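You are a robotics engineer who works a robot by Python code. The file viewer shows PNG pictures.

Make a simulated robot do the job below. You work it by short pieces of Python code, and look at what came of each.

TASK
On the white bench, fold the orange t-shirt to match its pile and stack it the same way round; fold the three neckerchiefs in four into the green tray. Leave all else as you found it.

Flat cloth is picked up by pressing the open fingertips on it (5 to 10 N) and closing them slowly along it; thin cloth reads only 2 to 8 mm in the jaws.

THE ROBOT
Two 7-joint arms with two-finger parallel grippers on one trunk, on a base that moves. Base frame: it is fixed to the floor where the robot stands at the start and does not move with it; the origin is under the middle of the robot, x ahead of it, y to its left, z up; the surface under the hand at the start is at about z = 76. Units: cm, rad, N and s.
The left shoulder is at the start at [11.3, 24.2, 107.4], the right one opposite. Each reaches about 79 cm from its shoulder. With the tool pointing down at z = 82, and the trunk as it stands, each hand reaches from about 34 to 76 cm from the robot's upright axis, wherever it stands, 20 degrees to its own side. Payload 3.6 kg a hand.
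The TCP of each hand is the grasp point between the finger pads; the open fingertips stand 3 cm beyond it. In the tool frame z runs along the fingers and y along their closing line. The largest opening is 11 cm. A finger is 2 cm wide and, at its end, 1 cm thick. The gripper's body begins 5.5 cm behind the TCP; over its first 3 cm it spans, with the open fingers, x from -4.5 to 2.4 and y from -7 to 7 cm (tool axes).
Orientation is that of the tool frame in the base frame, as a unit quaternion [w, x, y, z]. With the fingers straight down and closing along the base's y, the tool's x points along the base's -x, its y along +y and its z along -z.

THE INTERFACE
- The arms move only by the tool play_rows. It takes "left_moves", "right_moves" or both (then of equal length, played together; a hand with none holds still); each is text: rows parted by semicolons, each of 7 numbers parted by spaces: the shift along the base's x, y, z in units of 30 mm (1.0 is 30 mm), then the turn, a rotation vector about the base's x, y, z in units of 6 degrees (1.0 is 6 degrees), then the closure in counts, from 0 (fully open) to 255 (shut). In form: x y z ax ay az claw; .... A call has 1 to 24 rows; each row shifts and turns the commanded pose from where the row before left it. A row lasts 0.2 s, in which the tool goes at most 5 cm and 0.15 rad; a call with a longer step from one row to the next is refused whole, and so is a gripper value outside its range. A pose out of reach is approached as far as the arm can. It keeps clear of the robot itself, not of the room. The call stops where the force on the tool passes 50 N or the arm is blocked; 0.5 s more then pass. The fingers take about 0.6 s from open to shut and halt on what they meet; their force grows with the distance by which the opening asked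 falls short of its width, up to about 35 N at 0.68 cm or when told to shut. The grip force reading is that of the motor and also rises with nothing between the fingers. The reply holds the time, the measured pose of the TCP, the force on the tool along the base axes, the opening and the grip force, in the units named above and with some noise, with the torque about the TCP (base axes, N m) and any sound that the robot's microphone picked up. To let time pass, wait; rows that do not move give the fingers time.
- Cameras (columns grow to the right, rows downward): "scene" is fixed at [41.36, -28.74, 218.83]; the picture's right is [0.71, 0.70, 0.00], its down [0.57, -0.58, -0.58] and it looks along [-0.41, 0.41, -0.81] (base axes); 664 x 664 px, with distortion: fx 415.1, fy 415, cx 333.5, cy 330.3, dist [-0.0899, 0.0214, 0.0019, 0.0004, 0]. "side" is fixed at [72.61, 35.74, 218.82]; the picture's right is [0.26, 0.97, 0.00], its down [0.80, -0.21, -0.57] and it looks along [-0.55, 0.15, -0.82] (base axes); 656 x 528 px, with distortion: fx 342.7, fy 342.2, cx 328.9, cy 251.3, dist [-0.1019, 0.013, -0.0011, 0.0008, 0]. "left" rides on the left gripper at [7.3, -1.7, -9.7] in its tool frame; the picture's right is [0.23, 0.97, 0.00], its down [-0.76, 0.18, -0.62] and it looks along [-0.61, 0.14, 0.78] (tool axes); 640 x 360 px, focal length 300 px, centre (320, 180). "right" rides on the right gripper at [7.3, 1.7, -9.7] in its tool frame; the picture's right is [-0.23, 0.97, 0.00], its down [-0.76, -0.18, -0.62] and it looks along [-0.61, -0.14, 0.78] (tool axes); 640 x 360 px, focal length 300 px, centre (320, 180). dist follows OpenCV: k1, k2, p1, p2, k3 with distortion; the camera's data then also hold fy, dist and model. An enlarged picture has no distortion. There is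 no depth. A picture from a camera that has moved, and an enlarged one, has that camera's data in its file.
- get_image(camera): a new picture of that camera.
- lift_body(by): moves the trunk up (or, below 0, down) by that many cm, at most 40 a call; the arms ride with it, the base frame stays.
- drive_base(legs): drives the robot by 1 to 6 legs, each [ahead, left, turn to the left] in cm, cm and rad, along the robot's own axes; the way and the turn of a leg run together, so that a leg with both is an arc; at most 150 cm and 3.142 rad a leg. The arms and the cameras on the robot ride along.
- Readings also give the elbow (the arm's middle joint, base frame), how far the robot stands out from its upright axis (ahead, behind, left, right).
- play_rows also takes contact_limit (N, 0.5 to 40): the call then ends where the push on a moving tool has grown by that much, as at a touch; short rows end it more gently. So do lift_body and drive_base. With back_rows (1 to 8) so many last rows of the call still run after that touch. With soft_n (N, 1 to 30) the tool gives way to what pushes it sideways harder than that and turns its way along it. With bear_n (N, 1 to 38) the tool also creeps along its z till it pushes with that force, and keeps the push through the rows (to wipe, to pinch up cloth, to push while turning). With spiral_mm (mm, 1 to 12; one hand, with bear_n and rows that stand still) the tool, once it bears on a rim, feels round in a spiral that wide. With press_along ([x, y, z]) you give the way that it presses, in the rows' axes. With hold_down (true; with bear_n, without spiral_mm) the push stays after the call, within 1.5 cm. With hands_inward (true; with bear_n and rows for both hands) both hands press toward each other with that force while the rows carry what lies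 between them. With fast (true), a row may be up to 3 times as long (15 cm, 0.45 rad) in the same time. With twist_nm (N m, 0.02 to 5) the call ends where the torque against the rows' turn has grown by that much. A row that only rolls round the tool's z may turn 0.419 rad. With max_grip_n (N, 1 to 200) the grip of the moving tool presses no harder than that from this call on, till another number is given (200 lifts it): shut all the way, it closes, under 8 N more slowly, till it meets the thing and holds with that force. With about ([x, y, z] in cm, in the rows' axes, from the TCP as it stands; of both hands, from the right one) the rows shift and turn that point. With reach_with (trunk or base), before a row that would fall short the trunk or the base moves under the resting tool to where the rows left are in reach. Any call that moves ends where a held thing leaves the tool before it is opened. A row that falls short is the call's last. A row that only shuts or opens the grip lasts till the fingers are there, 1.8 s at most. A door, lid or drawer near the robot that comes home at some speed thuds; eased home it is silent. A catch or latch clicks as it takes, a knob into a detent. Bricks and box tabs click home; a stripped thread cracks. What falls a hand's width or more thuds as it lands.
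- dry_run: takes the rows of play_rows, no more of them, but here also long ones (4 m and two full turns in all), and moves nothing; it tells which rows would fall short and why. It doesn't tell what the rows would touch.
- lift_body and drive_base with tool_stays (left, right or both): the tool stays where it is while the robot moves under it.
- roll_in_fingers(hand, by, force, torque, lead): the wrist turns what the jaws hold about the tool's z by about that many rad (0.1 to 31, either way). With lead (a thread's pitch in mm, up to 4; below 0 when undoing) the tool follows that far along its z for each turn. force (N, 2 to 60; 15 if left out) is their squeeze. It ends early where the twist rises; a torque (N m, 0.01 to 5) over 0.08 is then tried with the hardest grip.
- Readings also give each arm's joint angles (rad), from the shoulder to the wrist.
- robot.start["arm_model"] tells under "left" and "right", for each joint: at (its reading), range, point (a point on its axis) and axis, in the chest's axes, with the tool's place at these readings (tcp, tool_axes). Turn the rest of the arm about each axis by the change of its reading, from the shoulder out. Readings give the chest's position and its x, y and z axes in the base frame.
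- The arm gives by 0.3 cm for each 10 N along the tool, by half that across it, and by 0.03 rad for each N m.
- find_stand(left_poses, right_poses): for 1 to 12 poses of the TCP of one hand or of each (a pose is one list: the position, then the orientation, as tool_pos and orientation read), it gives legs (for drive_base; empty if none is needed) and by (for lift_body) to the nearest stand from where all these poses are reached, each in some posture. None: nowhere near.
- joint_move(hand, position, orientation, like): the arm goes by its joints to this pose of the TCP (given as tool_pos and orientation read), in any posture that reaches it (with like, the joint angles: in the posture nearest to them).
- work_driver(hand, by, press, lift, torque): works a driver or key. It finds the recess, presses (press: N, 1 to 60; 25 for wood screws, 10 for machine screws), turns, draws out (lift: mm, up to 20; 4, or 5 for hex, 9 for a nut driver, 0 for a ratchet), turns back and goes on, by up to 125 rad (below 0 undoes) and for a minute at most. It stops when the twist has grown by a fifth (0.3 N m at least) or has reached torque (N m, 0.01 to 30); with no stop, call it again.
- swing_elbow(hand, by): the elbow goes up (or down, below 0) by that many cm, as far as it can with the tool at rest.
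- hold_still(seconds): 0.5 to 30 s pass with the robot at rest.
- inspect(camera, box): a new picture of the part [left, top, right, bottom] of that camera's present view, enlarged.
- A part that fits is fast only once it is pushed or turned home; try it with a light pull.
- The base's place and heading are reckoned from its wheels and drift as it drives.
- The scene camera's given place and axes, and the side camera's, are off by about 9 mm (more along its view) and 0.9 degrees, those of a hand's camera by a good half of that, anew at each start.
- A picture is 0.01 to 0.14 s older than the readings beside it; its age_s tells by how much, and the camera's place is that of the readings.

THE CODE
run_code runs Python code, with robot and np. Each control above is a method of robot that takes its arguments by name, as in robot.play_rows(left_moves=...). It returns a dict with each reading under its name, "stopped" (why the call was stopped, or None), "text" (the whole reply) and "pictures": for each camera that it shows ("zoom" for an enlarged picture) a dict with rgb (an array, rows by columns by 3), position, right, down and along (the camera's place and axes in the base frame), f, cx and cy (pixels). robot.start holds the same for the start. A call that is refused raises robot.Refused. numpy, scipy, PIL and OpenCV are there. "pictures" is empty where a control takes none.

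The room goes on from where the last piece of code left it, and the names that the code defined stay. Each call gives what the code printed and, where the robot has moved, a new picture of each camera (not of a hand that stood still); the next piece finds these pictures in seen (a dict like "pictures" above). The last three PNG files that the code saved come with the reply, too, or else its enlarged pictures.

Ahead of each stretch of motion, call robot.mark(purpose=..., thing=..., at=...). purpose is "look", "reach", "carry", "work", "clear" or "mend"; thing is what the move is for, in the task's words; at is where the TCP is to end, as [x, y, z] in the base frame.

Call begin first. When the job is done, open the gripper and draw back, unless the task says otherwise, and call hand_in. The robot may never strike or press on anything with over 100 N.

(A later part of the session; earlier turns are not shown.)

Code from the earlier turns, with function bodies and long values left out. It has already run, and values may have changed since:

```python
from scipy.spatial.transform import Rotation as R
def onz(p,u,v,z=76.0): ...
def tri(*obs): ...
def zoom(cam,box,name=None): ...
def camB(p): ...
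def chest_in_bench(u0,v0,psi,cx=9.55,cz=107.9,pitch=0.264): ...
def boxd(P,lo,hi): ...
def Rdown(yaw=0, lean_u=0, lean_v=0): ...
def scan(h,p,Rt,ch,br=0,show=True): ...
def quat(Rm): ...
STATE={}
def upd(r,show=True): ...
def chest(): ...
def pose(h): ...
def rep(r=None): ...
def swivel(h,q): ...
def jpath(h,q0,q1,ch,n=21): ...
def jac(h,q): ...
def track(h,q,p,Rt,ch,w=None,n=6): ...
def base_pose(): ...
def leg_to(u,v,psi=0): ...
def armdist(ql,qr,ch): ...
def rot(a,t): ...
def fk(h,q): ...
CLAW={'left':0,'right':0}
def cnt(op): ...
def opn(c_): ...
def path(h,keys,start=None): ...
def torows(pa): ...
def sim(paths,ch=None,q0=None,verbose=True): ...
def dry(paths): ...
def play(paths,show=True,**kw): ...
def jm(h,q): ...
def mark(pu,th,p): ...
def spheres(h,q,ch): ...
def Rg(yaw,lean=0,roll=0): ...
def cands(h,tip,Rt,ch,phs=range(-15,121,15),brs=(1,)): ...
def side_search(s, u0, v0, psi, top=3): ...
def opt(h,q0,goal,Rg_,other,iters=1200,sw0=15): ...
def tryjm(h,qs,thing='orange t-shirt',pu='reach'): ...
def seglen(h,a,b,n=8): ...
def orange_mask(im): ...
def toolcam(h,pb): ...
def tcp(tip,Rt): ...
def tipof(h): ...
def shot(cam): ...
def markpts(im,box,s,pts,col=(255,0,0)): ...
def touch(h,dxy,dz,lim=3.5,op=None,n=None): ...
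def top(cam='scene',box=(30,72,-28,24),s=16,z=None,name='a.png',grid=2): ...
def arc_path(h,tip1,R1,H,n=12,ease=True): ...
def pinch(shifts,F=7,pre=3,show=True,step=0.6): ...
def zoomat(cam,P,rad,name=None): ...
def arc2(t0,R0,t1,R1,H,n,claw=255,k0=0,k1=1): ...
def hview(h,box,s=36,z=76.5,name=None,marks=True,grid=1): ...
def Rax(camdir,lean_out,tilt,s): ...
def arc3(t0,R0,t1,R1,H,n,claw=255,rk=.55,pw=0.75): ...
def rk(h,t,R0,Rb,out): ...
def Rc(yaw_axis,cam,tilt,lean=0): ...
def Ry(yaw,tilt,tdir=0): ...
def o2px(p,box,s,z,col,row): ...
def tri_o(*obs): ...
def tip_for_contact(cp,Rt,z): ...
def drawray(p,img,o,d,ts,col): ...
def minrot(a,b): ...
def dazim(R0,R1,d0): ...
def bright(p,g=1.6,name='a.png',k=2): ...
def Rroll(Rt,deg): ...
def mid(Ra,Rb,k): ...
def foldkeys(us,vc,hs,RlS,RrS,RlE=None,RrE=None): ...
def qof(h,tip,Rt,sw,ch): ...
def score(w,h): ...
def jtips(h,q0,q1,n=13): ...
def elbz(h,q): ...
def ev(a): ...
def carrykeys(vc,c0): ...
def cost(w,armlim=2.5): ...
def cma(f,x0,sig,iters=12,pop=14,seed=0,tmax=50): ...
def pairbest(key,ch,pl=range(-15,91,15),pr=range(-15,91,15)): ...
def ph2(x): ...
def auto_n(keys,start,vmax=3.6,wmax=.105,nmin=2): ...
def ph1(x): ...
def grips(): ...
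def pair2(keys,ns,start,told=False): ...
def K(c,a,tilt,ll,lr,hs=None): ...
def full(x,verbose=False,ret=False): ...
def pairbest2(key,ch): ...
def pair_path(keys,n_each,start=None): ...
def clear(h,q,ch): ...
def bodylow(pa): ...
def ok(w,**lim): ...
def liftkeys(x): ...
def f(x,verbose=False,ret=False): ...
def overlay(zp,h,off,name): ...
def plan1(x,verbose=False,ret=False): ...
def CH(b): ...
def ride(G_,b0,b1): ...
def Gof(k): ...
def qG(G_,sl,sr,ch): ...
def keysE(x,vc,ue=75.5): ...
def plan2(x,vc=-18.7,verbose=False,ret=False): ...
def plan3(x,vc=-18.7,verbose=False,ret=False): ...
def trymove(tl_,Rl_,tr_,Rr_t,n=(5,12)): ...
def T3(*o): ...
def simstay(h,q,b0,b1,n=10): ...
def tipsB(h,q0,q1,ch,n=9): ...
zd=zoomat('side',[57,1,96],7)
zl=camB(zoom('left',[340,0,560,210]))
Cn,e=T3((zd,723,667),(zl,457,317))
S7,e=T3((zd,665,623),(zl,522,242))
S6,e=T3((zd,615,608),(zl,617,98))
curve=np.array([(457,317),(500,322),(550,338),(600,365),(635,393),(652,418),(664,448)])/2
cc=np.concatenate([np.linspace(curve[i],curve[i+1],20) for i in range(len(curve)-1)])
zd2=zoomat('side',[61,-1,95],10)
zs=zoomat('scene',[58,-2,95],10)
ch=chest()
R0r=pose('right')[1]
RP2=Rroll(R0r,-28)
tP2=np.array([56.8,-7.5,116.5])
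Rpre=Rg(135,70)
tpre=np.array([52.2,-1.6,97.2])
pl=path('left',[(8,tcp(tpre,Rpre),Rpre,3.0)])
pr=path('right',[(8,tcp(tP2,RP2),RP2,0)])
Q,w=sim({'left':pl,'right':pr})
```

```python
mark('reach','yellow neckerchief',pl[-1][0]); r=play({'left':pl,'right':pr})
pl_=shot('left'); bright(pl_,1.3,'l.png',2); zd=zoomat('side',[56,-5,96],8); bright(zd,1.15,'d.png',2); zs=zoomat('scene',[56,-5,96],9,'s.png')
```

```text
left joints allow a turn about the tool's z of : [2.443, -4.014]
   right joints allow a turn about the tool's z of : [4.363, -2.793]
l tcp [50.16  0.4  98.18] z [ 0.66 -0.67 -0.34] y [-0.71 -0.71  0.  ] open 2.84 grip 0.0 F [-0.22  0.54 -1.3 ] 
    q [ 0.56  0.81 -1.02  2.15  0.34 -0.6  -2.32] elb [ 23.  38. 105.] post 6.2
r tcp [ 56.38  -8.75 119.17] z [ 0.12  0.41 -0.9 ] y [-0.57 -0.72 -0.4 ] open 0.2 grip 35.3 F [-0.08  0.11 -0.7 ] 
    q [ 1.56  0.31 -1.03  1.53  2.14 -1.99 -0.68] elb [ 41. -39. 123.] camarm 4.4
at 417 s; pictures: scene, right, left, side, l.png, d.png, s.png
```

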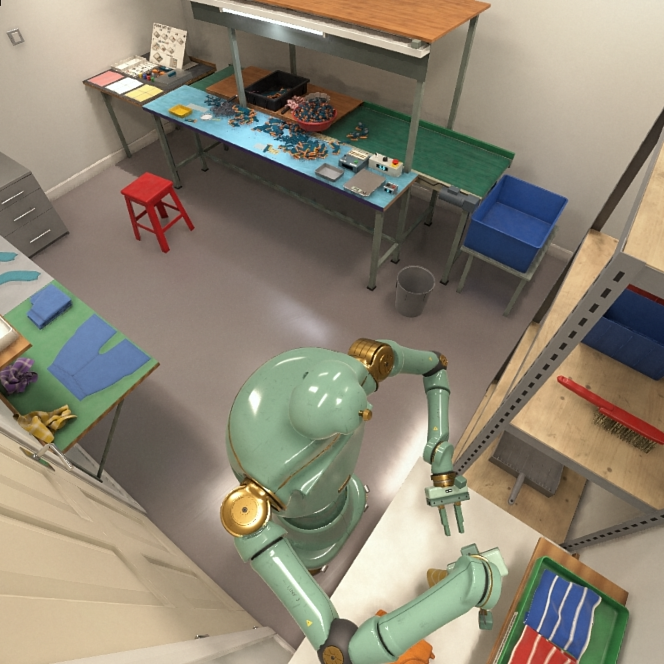

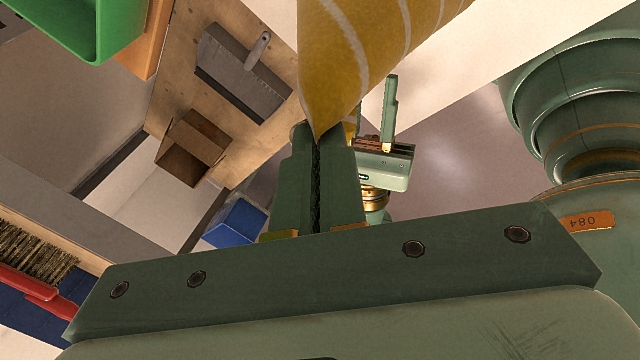

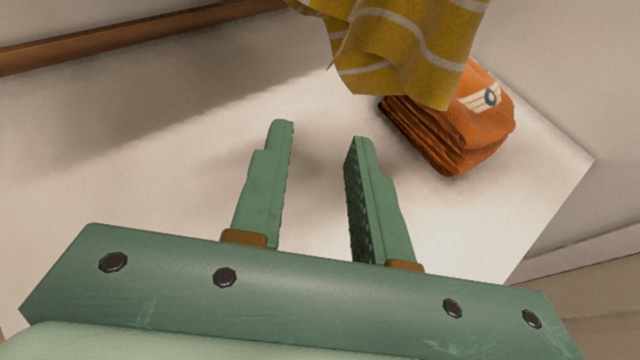

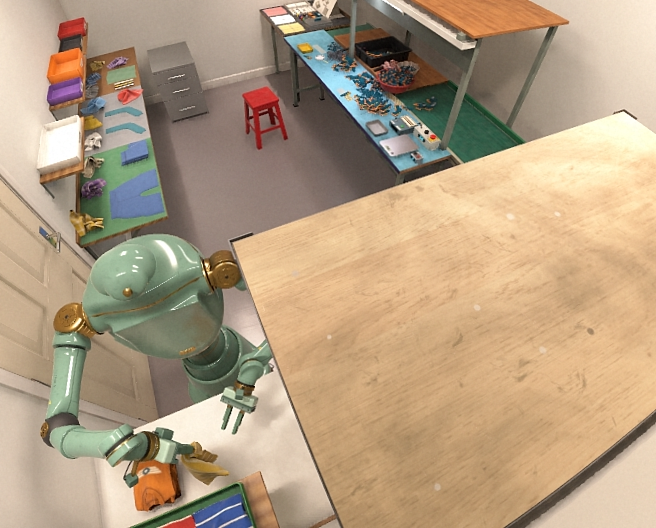

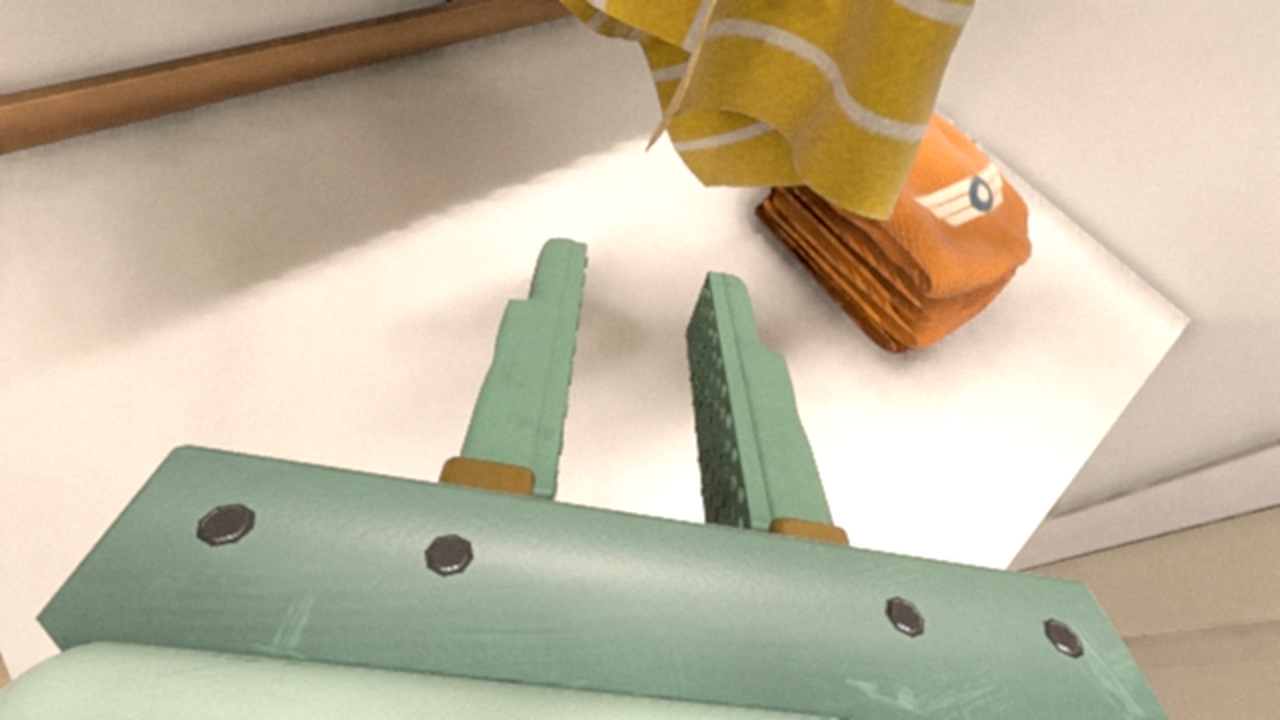

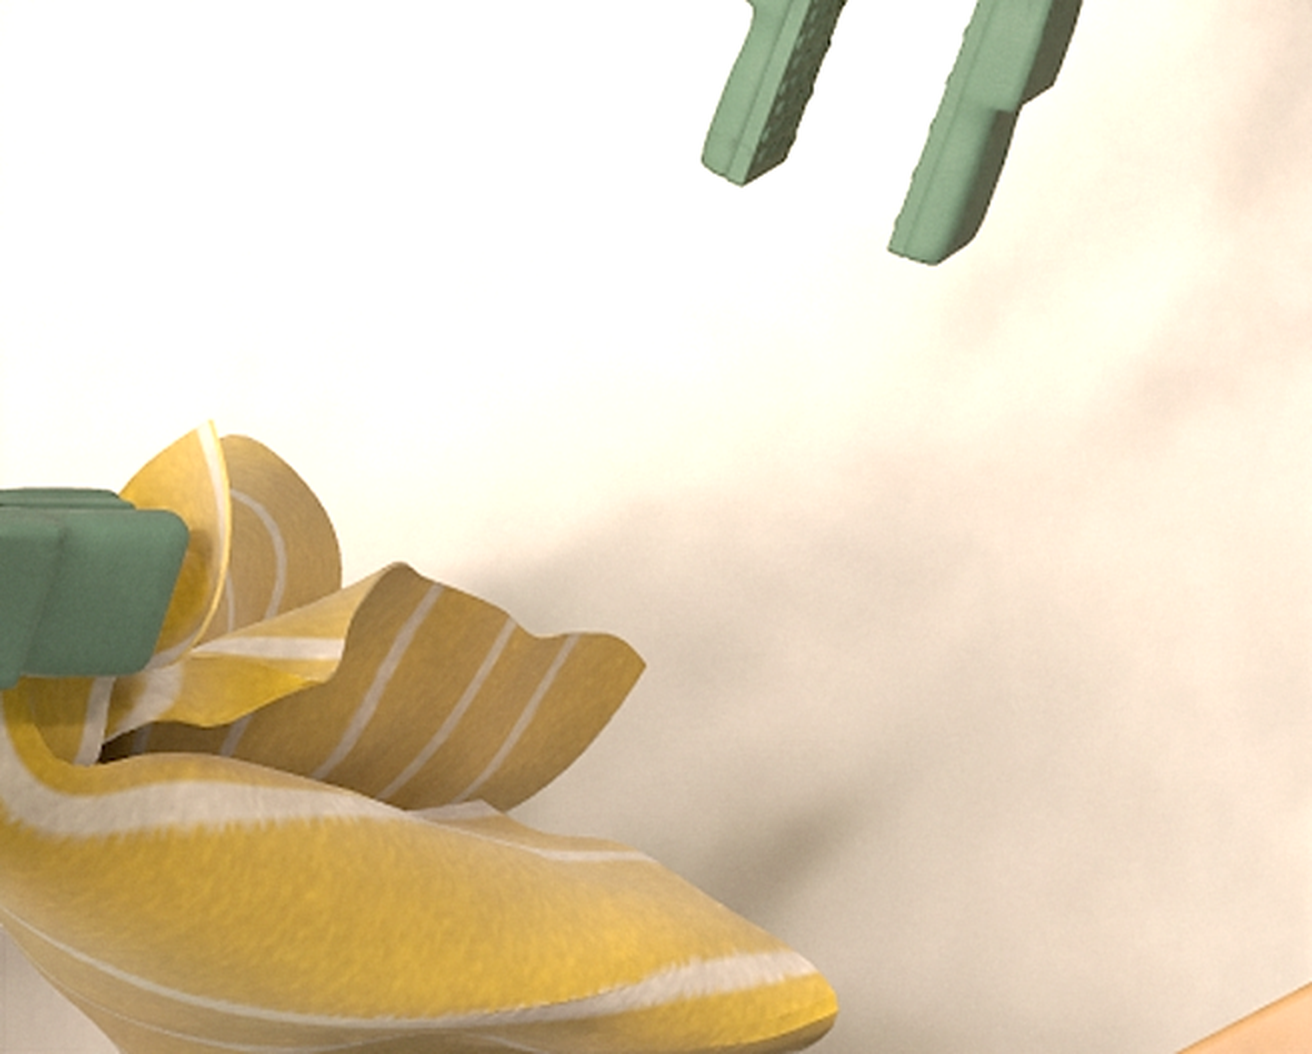

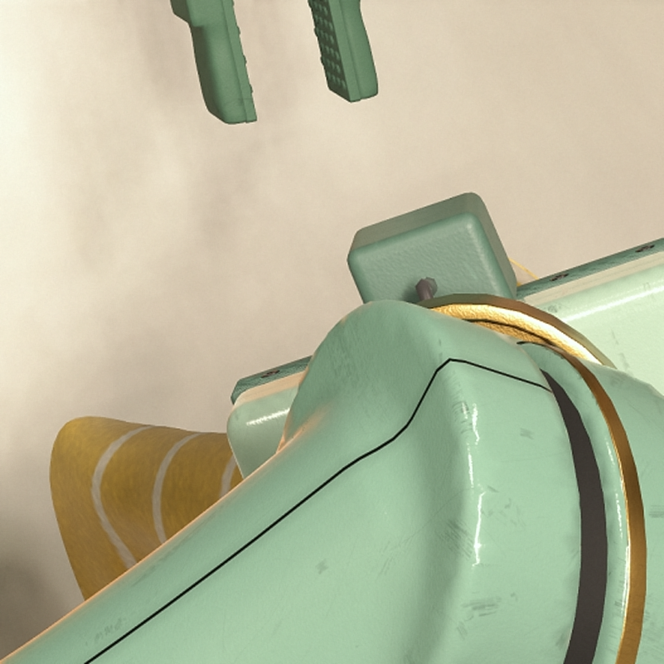

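```python
p0,R0=pose('left'); t0=tipof('left'); o=STATE['left_opening']/2
for off in[(0,-1.1,0),(0.3,-1.1,0),(-0.3,-1.1,0),(0,-0.7,0),(0,-1.5,0)]:
    Lp=dict(pl_); Lp['position']=pl_['position']-np.array(off)
    a,ea=T3((Lp,585,243),(zd,888,250)); b,eb=T3((Lp,708,273),(zd,743,185)); c_,ec=T3((Lp,647,150),(zd,646,664)); s7,e7=T3((Lp,700,50),(zd,573,635))
    f=lambda X:(R0.T@(X+np.array(off)-t0)).round(2)
    print(off,'fingers',f(a),ea,f(b),eb,'corner',c_,f(c_),ec,'s7',s7)
zl=camB(zoom('left',[270,0,450,120])); bright(zl,1.3,'l.png',2)
```

```text
(0, -1.1, 0) fingers [ 0.26 -1.54  0.5 ] [0.07, 0.07] [0.1  1.61 0.57] [0.13, 0.13] corner [57.69 -6.12 94.48] [0.16 0.04 8.33] [0.18, 0.18] s7 [57.22 -6.34 98.48]
(0.3, -1.1, 0) fingers [ 0.07 -1.6   0.81] [0.15, 0.15] [-0.08  1.58  0.86] [0.23, 0.23] corner [57.6  -6.24 94.26] [ 0.03 -0.03  8.62] [0.27, 0.27] s7 [57.12 -6.46 98.32]
(-0.3, -1.1, 0) fingers [ 0.45 -1.47  0.18] [0.0, 0.0] [0.28 1.64 0.28] [0.02, 0.02] corner [57.79 -5.99 94.7 ] [0.29 0.09 8.04] [0.09, 0.09] s7 [57.32 -6.23 98.63]
(0, -0.7, 0) fingers [ 0.35 -1.69  0.21] [0.24, 0.24] [0.27 1.38 0.21] [0.26, 0.26] corner [57.62 -6.2  94.64] [ 0.22 -0.14  8.02] [0.33, 0.33] s7 [57.14 -6.42 98.6 ]
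(0, -1.5, 0) fingers [ 0.18 -1.37  0.79] [0.09, 0.09] [-0.07  1.84  0.94] [0.01, 0.01] corner [57.76 -6.03 94.32] [0.1  0.2  8.64] [0.03, 0.03] s7 [57.3  -6.27 98.35]
at 417 s; pictures: l.png
```

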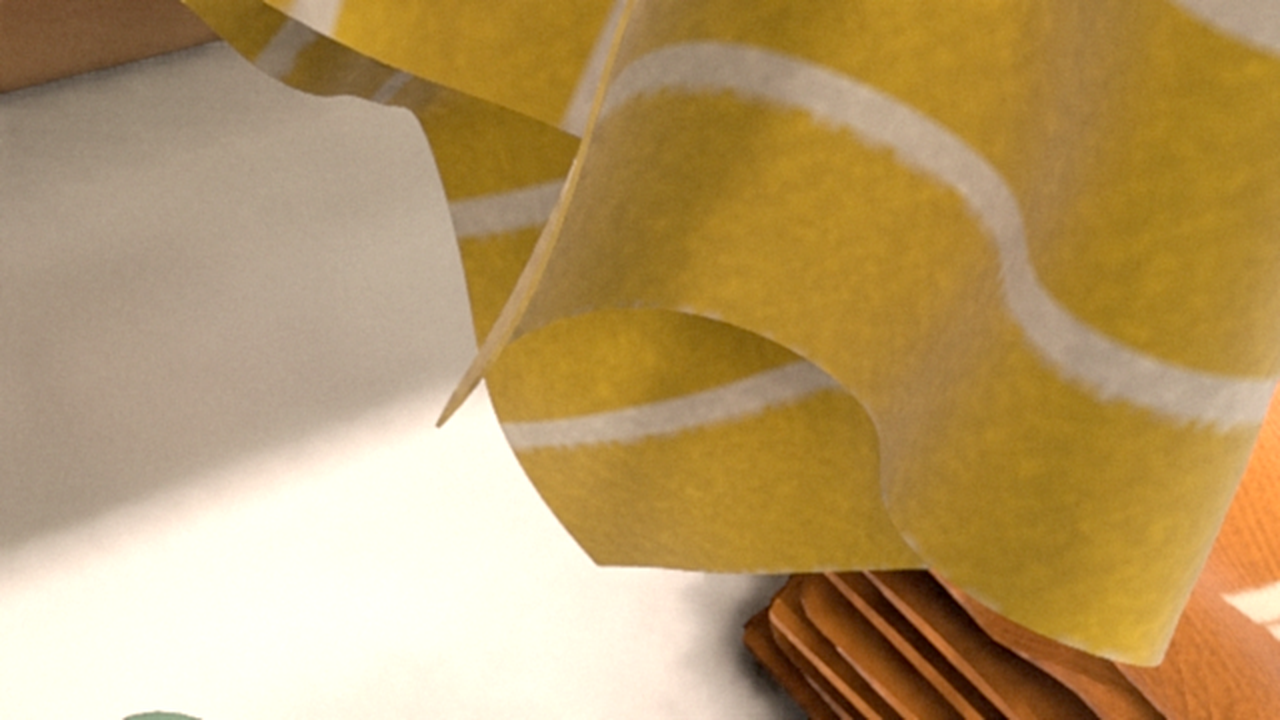

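```python
p0,R0=pose('left'); pg=p0+R0@np.array([1.3,0.3,9.4])
pl=path('left',[(3,p0+R0@np.array([1.0,0.25,6.0]),None,None),(3,pg,None,2.6)]); Q,w=sim({'left':pl})
if ok(w):
    mark('reach','yellow neckerchief',pg); r=play({'left':pl})
    zl=camB(zoom('left',[230,60,410,200])); bright(zl,1.3,'l.png',2); zd=zoomat('side',[57,-6,96],6); bright(zd,1.15,'d.png',2)
```

```text
sim 6 rows {'l.post': (4.05, 6)}
    left [ 0.72  0.53 -1.1   1.82  0.37 -0.58 -2.38] sw 53
   left joints allow a turn about the tool's z of : [2.618, -2.793]
l tcp [56.49 -6.45 96.22] z [ 0.66 -0.67 -0.34] y [-0.71 -0.71  0.  ] open 2.56 grip 0.1 F [-0.26  0.24 -1.3 ] 
    q [ 0.72  0.54 -1.11  1.83  0.35 -0.58 -2.37] elb [ 28.  31. 103.] post 4.1
r tcp [ 56.41  -8.74 119.17] z [ 0.12  0.41 -0.9 ] y [-0.57 -0.72 -0.4 ] open 0.2 grip 35.5 F [ 0.1  -0.02 -0.1 ] 
    q [ 1.56  0.31 -1.03  1.53  2.14 -1.99 -0.68] elb [ 41. -39. 123.] camarm 4.4
at 419 s; pictures: scene, left, side, l.png, d.png
```

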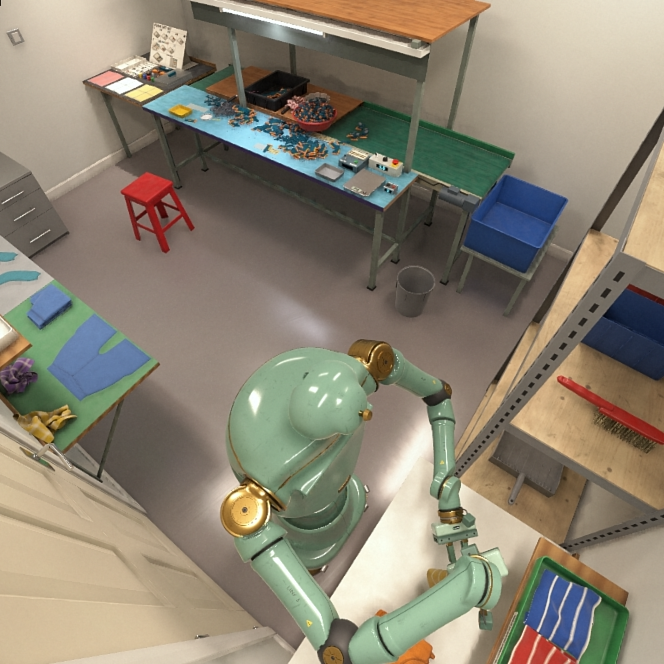

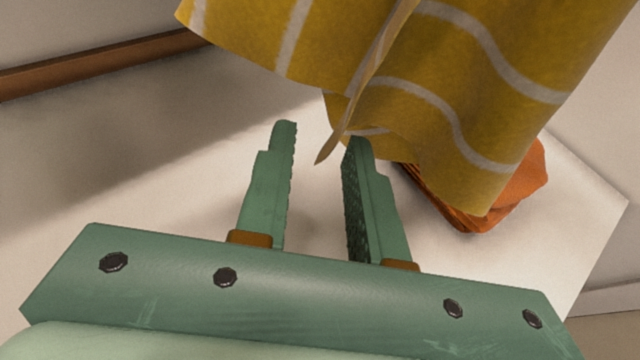

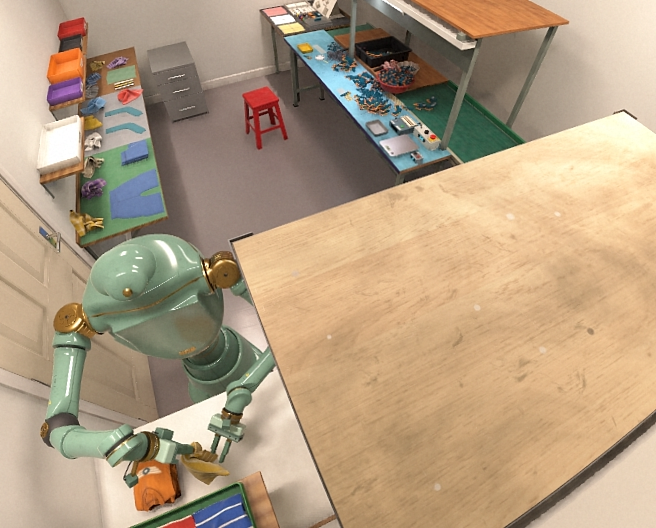

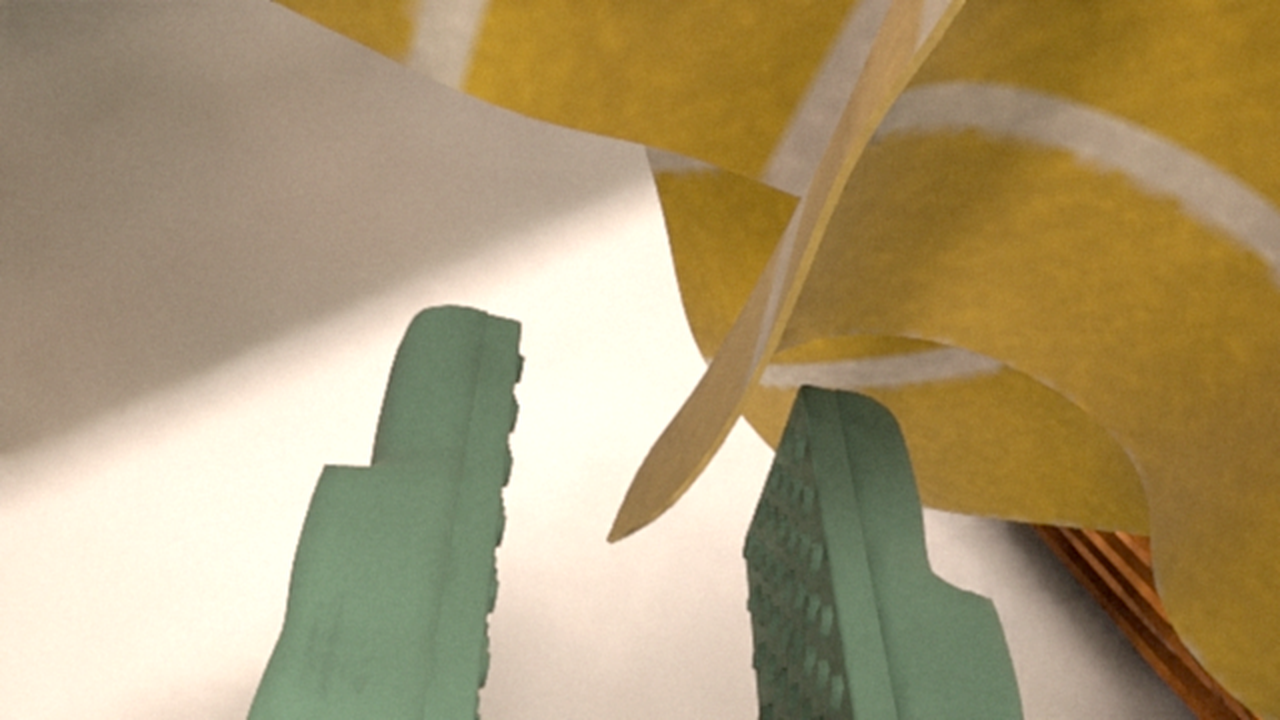

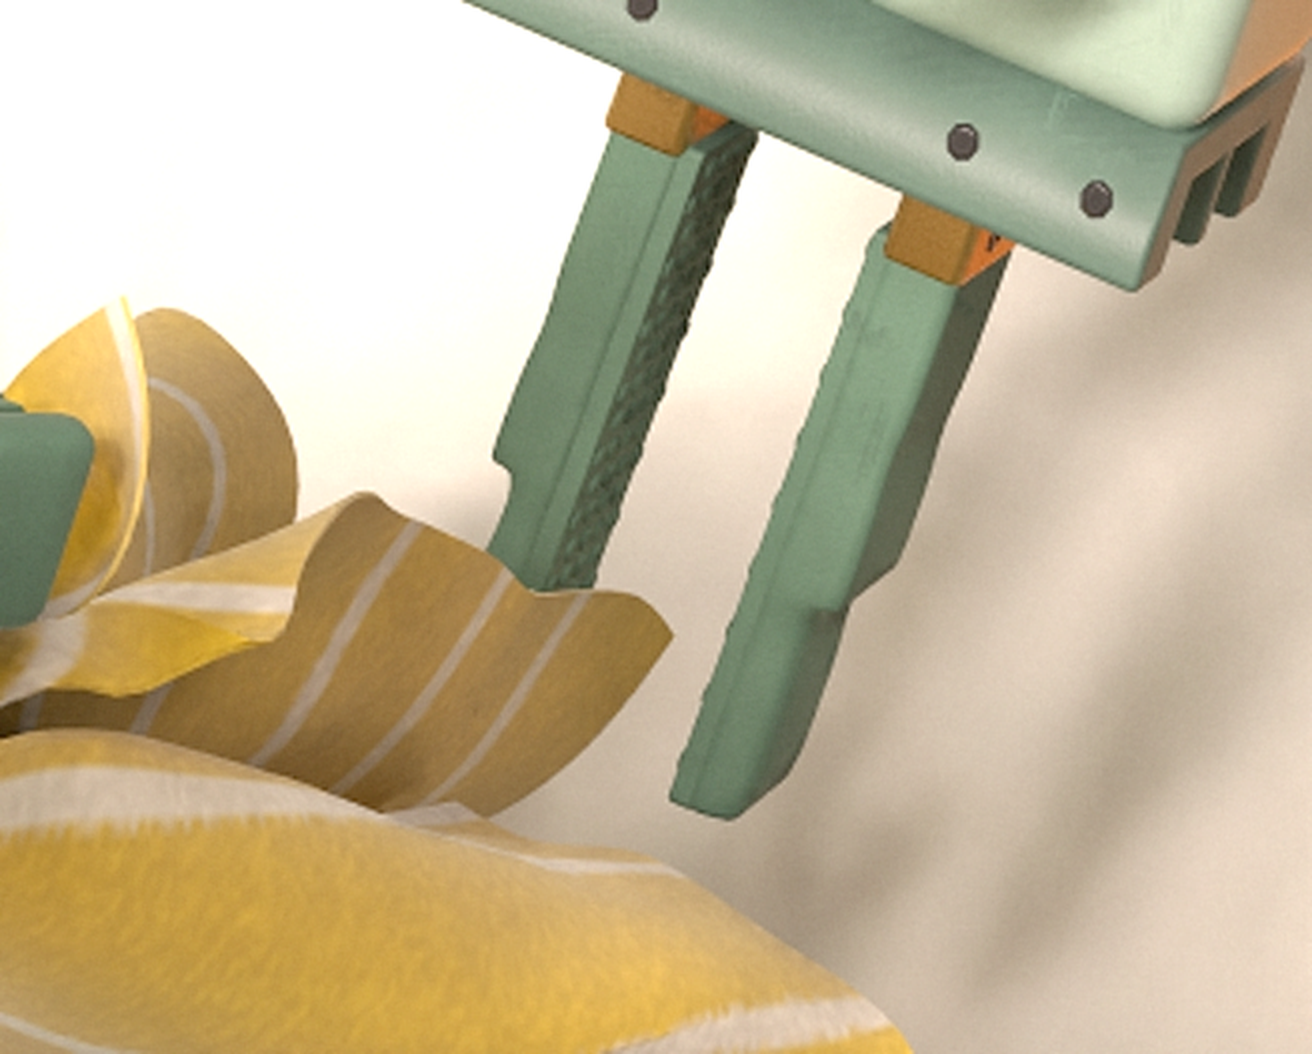

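```python
p0,R0=pose('left'); t0=tipof('left'); off=np.array([-.3,-1.1,0]); Lp=dict(zl); Lp['position']=zl['position']-off
a,ea=T3((Lp,520,322),(zd,670,798)); c_,ec=T3((Lp,610,541),(zd,673,635)); print(R0.T@(a+off-t0),ea,R0.T@(c_+off-t0),ec)
pg=p0+R0@np.array([-0.15,0.1,0.25])
mark('reach','yellow neckerchief',pg)
r=play({'left':[(p0,R0,CLAW['left']),(pg,R0,cnt(1.6)),(pg,R0,255),(pg,R0,255),(pg,R0,255)]})
zl=camB(zoom('left',[230,60,410,200])); bright(zl,1.3,'l.png',2)
```

```text
[ 0.41 -1.41  0.14] [0.1, 0.1] [-0.99 -0.2  -1.06] [0.07, 0.07]
   left_mean force : [-0.12, 0.21, -1.1]
   right_mean force : [0.1, 0.05, -0.14]
   left joints allow a turn about the tool's z of : [2.618, -2.793]
l tcp [56.58 -6.59 95.99] z [ 0.66 -0.67 -0.34] y [-0.71 -0.71  0.  ] open 0.16 grip 34.9 F [-0.17  0.23 -1.2 ] 
    q [ 0.7   0.52 -1.09  1.81  0.37 -0.58 -2.4 ] elb [ 28.  30. 102.] post 4.3
r tcp [ 56.4   -8.74 119.17] z [ 0.12  0.41 -0.9 ] y [-0.57 -0.72 -0.4 ] open 0.2 grip 35.0 F [ 0.2  -0.03 -0.1 ] 
    q [ 1.56  0.31 -1.03  1.53  2.14 -1.99 -0.68] elb [ 41. -39. 123.] camarm 4.4
at 420 s; pictures: scene, left, side, l.png
```

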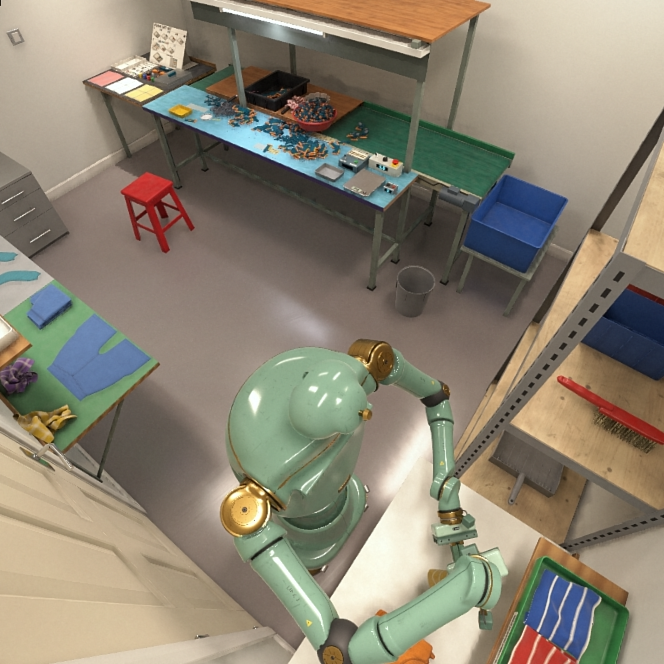

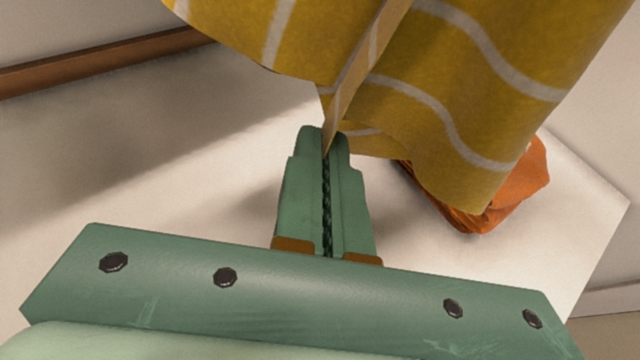

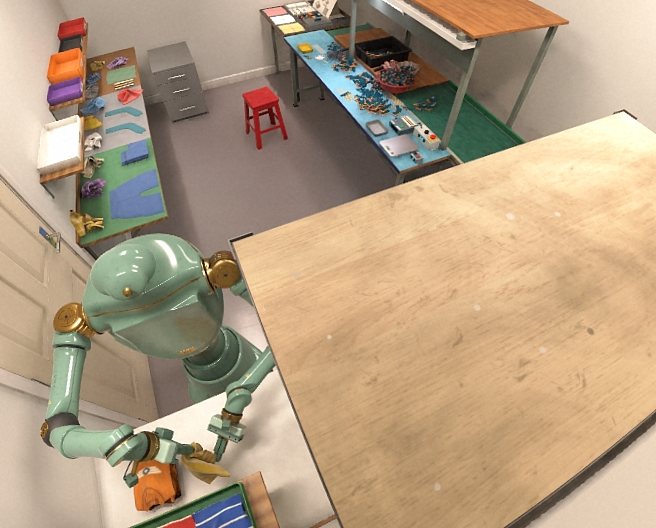

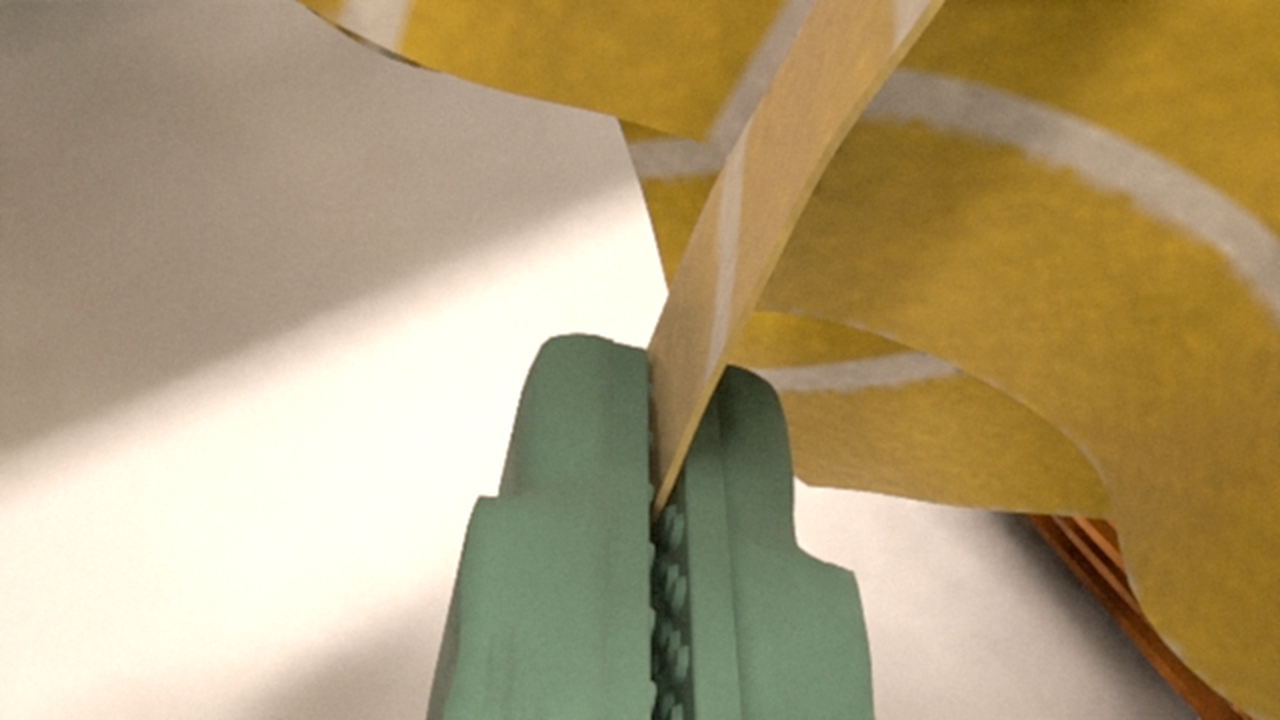

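```python
LOFF=np.array([0,-1.1,0]); ch=chest()
tl,tr=tipof('left'),tipof('right'); print(np.linalg.norm(tl-LOFF-tr))
RL=Rroll(Rg(178,44),17); RR_=Rg(17,36); R0l,R0r=pose('left')[1],pose('right')[1]
TL=np.array([53.5,8.2,105.3]); TR=np.array([53.5,-10.4,103.8])
Rmid=Rc(0,-1,25,18); print(Rmid[:,0],Rmid[:,2],R.from_matrix(Rmid@R0r.T).magnitude(),R.from_matrix(RR_@Rmid.T).magnitude())
pl=path('left',[(9,tcp([55.5,1.5,100.5],mid(R0l,RL,.5)),mid(R0l,RL,.5),0),(12,tcp(TL,RL),RL,0)])
pr=path('right',[(9,tcp([55.5,-9.5,111.5],Rmid),Rmid,0),(12,tcp(TR,RR_),RR_,0)])
Q,w=sim({'left':pl,'right':pr}); print(ok(w),w['arms'])
print(np.array([np.linalg.norm(a[0]+3*a[1][:,2]-LOFF-b[0]-3*b[1][:,2]) for a,b in zip(pl,pr)]).round(1))
```

```text
21.56834889730294
[ 0.13 -0.95 -0.28] [ 0.4   0.31 -0.86] 0.8476081763374369 1.3026543768908407
sim 21 rows {'l.post': (3.98, 21), 'r.camarm': (2.37, 9)}
    left [ 0.93  0.65 -0.91  2.33  1.26 -2.24 -1.54] sw 54
    right [ 1.35  0.45 -1.36  2.09  1.37 -1.91  1.84] sw 69
NOT OK {'r.camarm': (2.37, 9)}
False (6.77, 21)
[21.6 20.4 19.4 18.5 17.8 17.2 16.8 16.6 16.4 16.4 16.3 16.3 16.4 16.7 16.9 17.3 17.7 18.1 18.5 18.9 19.4 19.8]
at 420 s; pictures: none, as the robot has not moved
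```

```python
for Rmid in(Rc(0,-1,35,24),Rc(10,-1,40,22)):
    pl=path('left',[(10,tcp([55.5,1.5,100.5],mid(R0l,RL,.5)),mid(R0l,RL,.5),0),(11,tcp(TL,RL),RL,0)])
    pr=path('right',[(10,tcp([56,-9.5,110.5],Rmid),Rmid,0),(11,tcp(TR,RR_),RR_,0)])
    Q,w=sim({'left':pl,'right':pr}); print(ok(w),w['arms'],w['r.camarm'])
e=np.array([0,1,.08]); hs=9.6; vc=-1.2
RlF,RrF=Rroll(Rg(190,62),15),Rg(20,52); RlE,RrE=Rroll(Rg(184,52),26),Rg(24,42)
keys=[([50.3,vc,101.6],e,hs,Rroll(Rg(178,42),17),RR_),([53.7,vc,98.5],e,hs,Rroll(Rg(181,46),16.5),Rg(18,40)),([65,vc,88.5],e,hs,RlF,RrF),([66.2,vc,86.7],e,hs,RlF,RrF),([60,vc+1,83.5],[0,1,0],hs,mid(RlF,RlE,.5),mid(RrF,RrE,.5)),([54.5,vc+1.5,78.6],[0,1,0],hs,RlE,RrE)]
pp=pair_path(keys,[4,4,9,2,5,6],start=(TL,TR,RL,RR_)); Q2,w2=sim(pp,q0=Q); print(ok(w2))
```

```text
sim 21 rows {'l.post': (4.01, 21), 'r.camarm': (2.76, 12)}
    left [ 0.92  0.64 -0.9   2.33  1.26 -2.25 -1.55] sw 54
    right [ 1.17  0.4  -1.17  2.09  1.37 -2.08  1.79] sw 58
NOT OK {'r.camarm': (2.76, 12)}
False (6.77, 21) (2.76, 12)
sim 21 rows {'l.post': (4.01, 21), 'r.camarm': (2.68, 14)}
    left [ 0.92  0.64 -0.9   2.33  1.26 -2.25 -1.55] sw 54
    right [ 1.08  0.36 -1.07  2.09  1.36 -2.18  1.76] sw 51
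NOT OK {'r.camarm': (2.68, 14)}
False (6.77, 21) (2.68, 14)
sim 30 rows {'l.post': (2.25, 19), 'l.table': (4.6, 30), 'l.jl': (0.1, 4), 'r.camarm': (4.26, 1)}
    left [ 0.66  0.63 -1.41  1.75  0.1  -1.36 -1.6 ] sw 64
    right [ 0.72  0.39 -1.35  1.62  0.4  -1.11  1.3 ] sw 51
NOT OK {'l.post': (2.25, 19)}
False
at 420 s; pictures: none, as the robot has not moved
```

```python
Rmid=Rc(0,-1,36,28)
pr=path('right',[(10,tcp([56.5,-9.5,110],Rmid),Rmid,0),(11,tcp(TR,RR_),RR_,0)]); out=[]
for t_ in([55.5,1.5,100.5],[56,5,98],[55,-2,103],[52,0,99],[57,3,101]):
    for Rm_ in[(150,48,0),(175,68,0),(160,58,0),(140,45,10),(180,62,15)]:
        R_=Rroll(Rg(*Rm_[:2]),Rm_[2]); pl=path('left',[(10,tcp(t_,R_),R_,0),(11,tcp(TL,RL),RL,0)])
        Q,w=sim({'left':pl,'right':pr},verbose=False); dmax=max(np.linalg.norm(a[0]+3*a[1][:,2]-LOFF-b[0]-3*b[1][:,2]) for a,b in list(zip(pl,pr))[1:])
        out.append((round(swivel('left',Q['left'])),t_,Rm_,w['l.post'][0],w['l.jl'][0],w['arms'][0],round(dmax,1),w['r.camarm'][0]))
out.sort(key=lambda t:t[0])
for o in out[:8]: print(o)
```

```text
(-3, [52, 0, 99], (175, 68, 0), 6.11, 0.13, 6.49, np.float64(20.5), 2.89)
(-1, [55, -2, 103], (175, 68, 0), 5.7, 0.18, 4.44, np.float64(19.8), 2.89)
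(-1, [52, 0, 99], (180, 62, 15), 5.96, 0.15, 6.26, np.float64(20.5), 2.89)
(2, [55, -2, 103], (180, 62, 15), 5.52, 0.18, 3.9, np.float64(19.8), 2.89)
(4, [55.5, 1.5, 100.5], (175, 68, 0), 5.48, 0.17, 6.72, np.float64(20.3), 2.89)
(6, [55.5, 1.5, 100.5], (180, 62, 15), 5.32, 0.18, 6.55, np.float64(20.3), 2.89)
(9, [56, 5, 98], (175, 68, 0), 5.28, 0.17, 6.77, np.float64(20.8), 2.89)
(9, [57, 3, 101], (175, 68, 0), 5.16, 0.18, 6.77, np.float64(20.2), 2.89)
at 420 s; pictures: none, as the robot has not moved
```

```python
R_=Rg(164,59); pl=path('left',[(10,tcp([55.5,1.5,100.5],R_),R_,0),(11,tcp(TL,RL),RL,0)])
Q,w=sim({'left':pl,'right':pr}); Q2,w2=sim(pp,q0=Q)
if ok(w) and ok(w2):
    mark('work','yellow neckerchief',pr[-1][0]); r=play({'left':pl,'right':pr}); print(swivel('left',np.array(STATE['left_joint angles'])),swivel('right',np.array(STATE['right_joint angles'])))
    zd=zoomat('side',[54,-2,95],18,'d.png'); zs=zoomat('scene',[54,-2,95],18,'s.png')
```

```text
sim 21 rows {'l.post': (4.84, 1), 'r.camarm': (2.89, 13)}
    left [ 0.68  0.42 -0.62  2.33  1.2  -2.45 -1.72] sw 34
    right [ 1.1   0.37 -1.09  2.09  1.36 -2.16  1.77] sw 52
sim 30 rows {'l.post': (4.17, 19), 'l.table': (4.6, 30), 'l.jl': (0.1, 4), 'r.camarm': (4.39, 1)}
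    left [ 0.49  0.59 -1.18  1.75  0.04 -1.3  -1.78] sw 53
    right [ 0.74  0.39 -1.37  1.62  0.4  -1.11  1.32] sw 52
   left joints allow a turn about the tool's z of : [1.571, -1.92]
   right joints allow a turn about the tool's z of : [1.745, -4.887]
l tcp [ 51.42   8.27 107.39] z [ 0.69 -0.02 -0.72] y [-0.25 -0.95 -0.2 ] open 0.16 grip 35.3 F [ 0.6  -1.92 -0.7 ] 
    q [ 0.68  0.42 -0.62  2.33  1.21 -2.46 -1.72] elb [ 29.  28. 102.] post 5.8
r tcp [ 51.8  -10.91 106.24] z [ 0.56  0.16 -0.81] y [-0.29  0.96 -0.01] open 0.2 grip 35.6 F [-0.02  1.12  0.2 ] 
    q [ 1.11  0.37 -1.1   2.09  1.37 -2.17  1.78] elb [ 37. -40. 110.] camarm 4.4
34.22855875498153 53.132291976534056
at 425 s; pictures: scene, right, left, side, d.png, s.png
```

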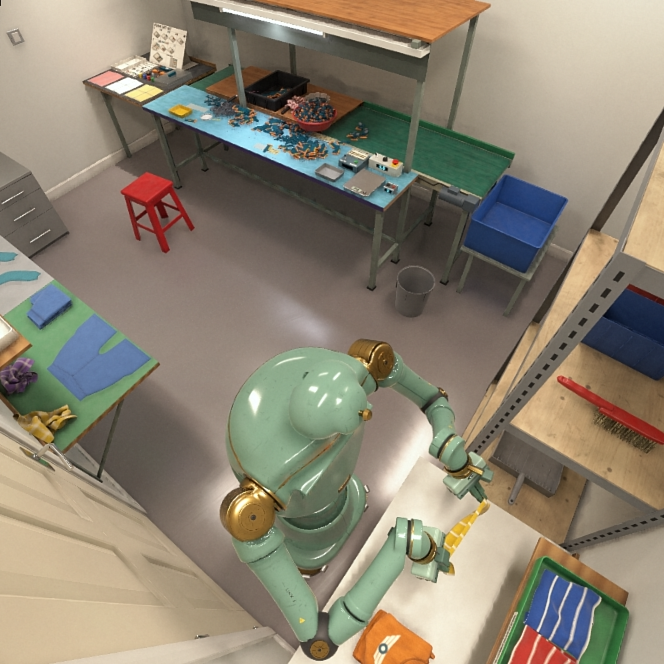

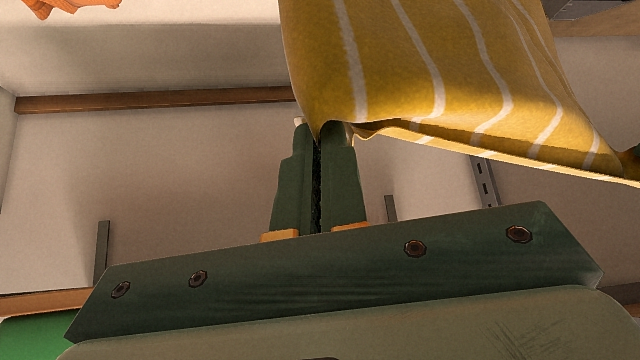

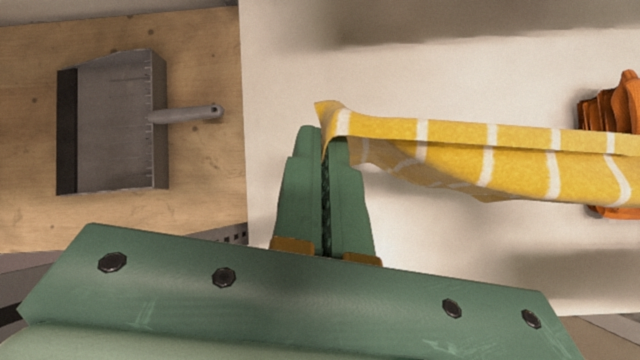

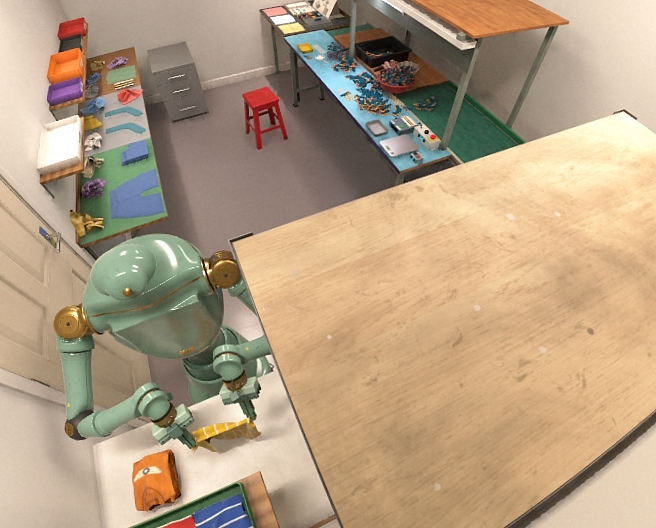

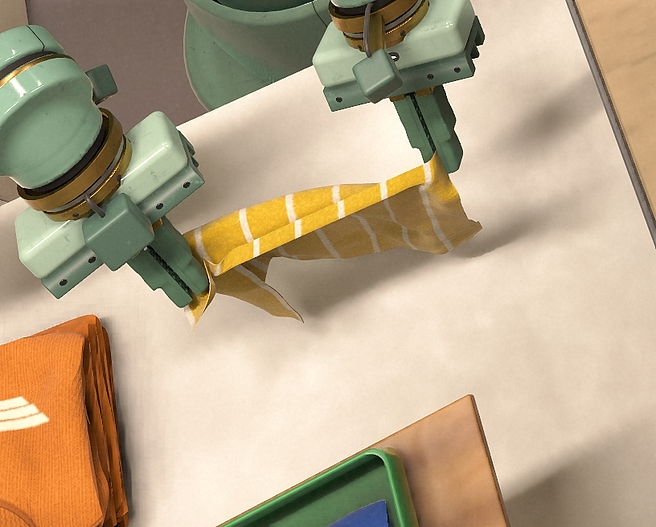

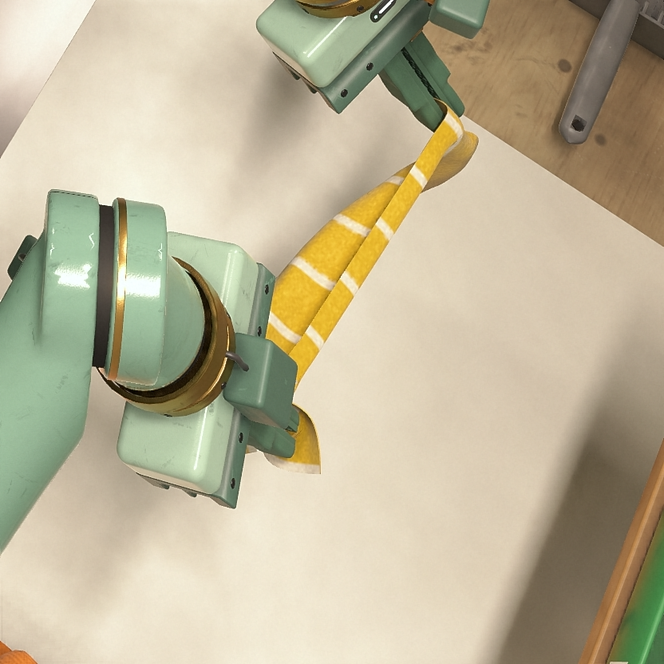

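```python
zd=zoomat('side',[54,-7,100],9); bright(zd,1.1,'d.png',2); zs=zoomat('scene',[54,-7,100],9); bright(zs,1.1,'s.png',1)
pr_=shot('right'); bright(pr_,1.5,'r.png',2)
```

```text
at 425 s; pictures: d.png, s.png, r.png
```

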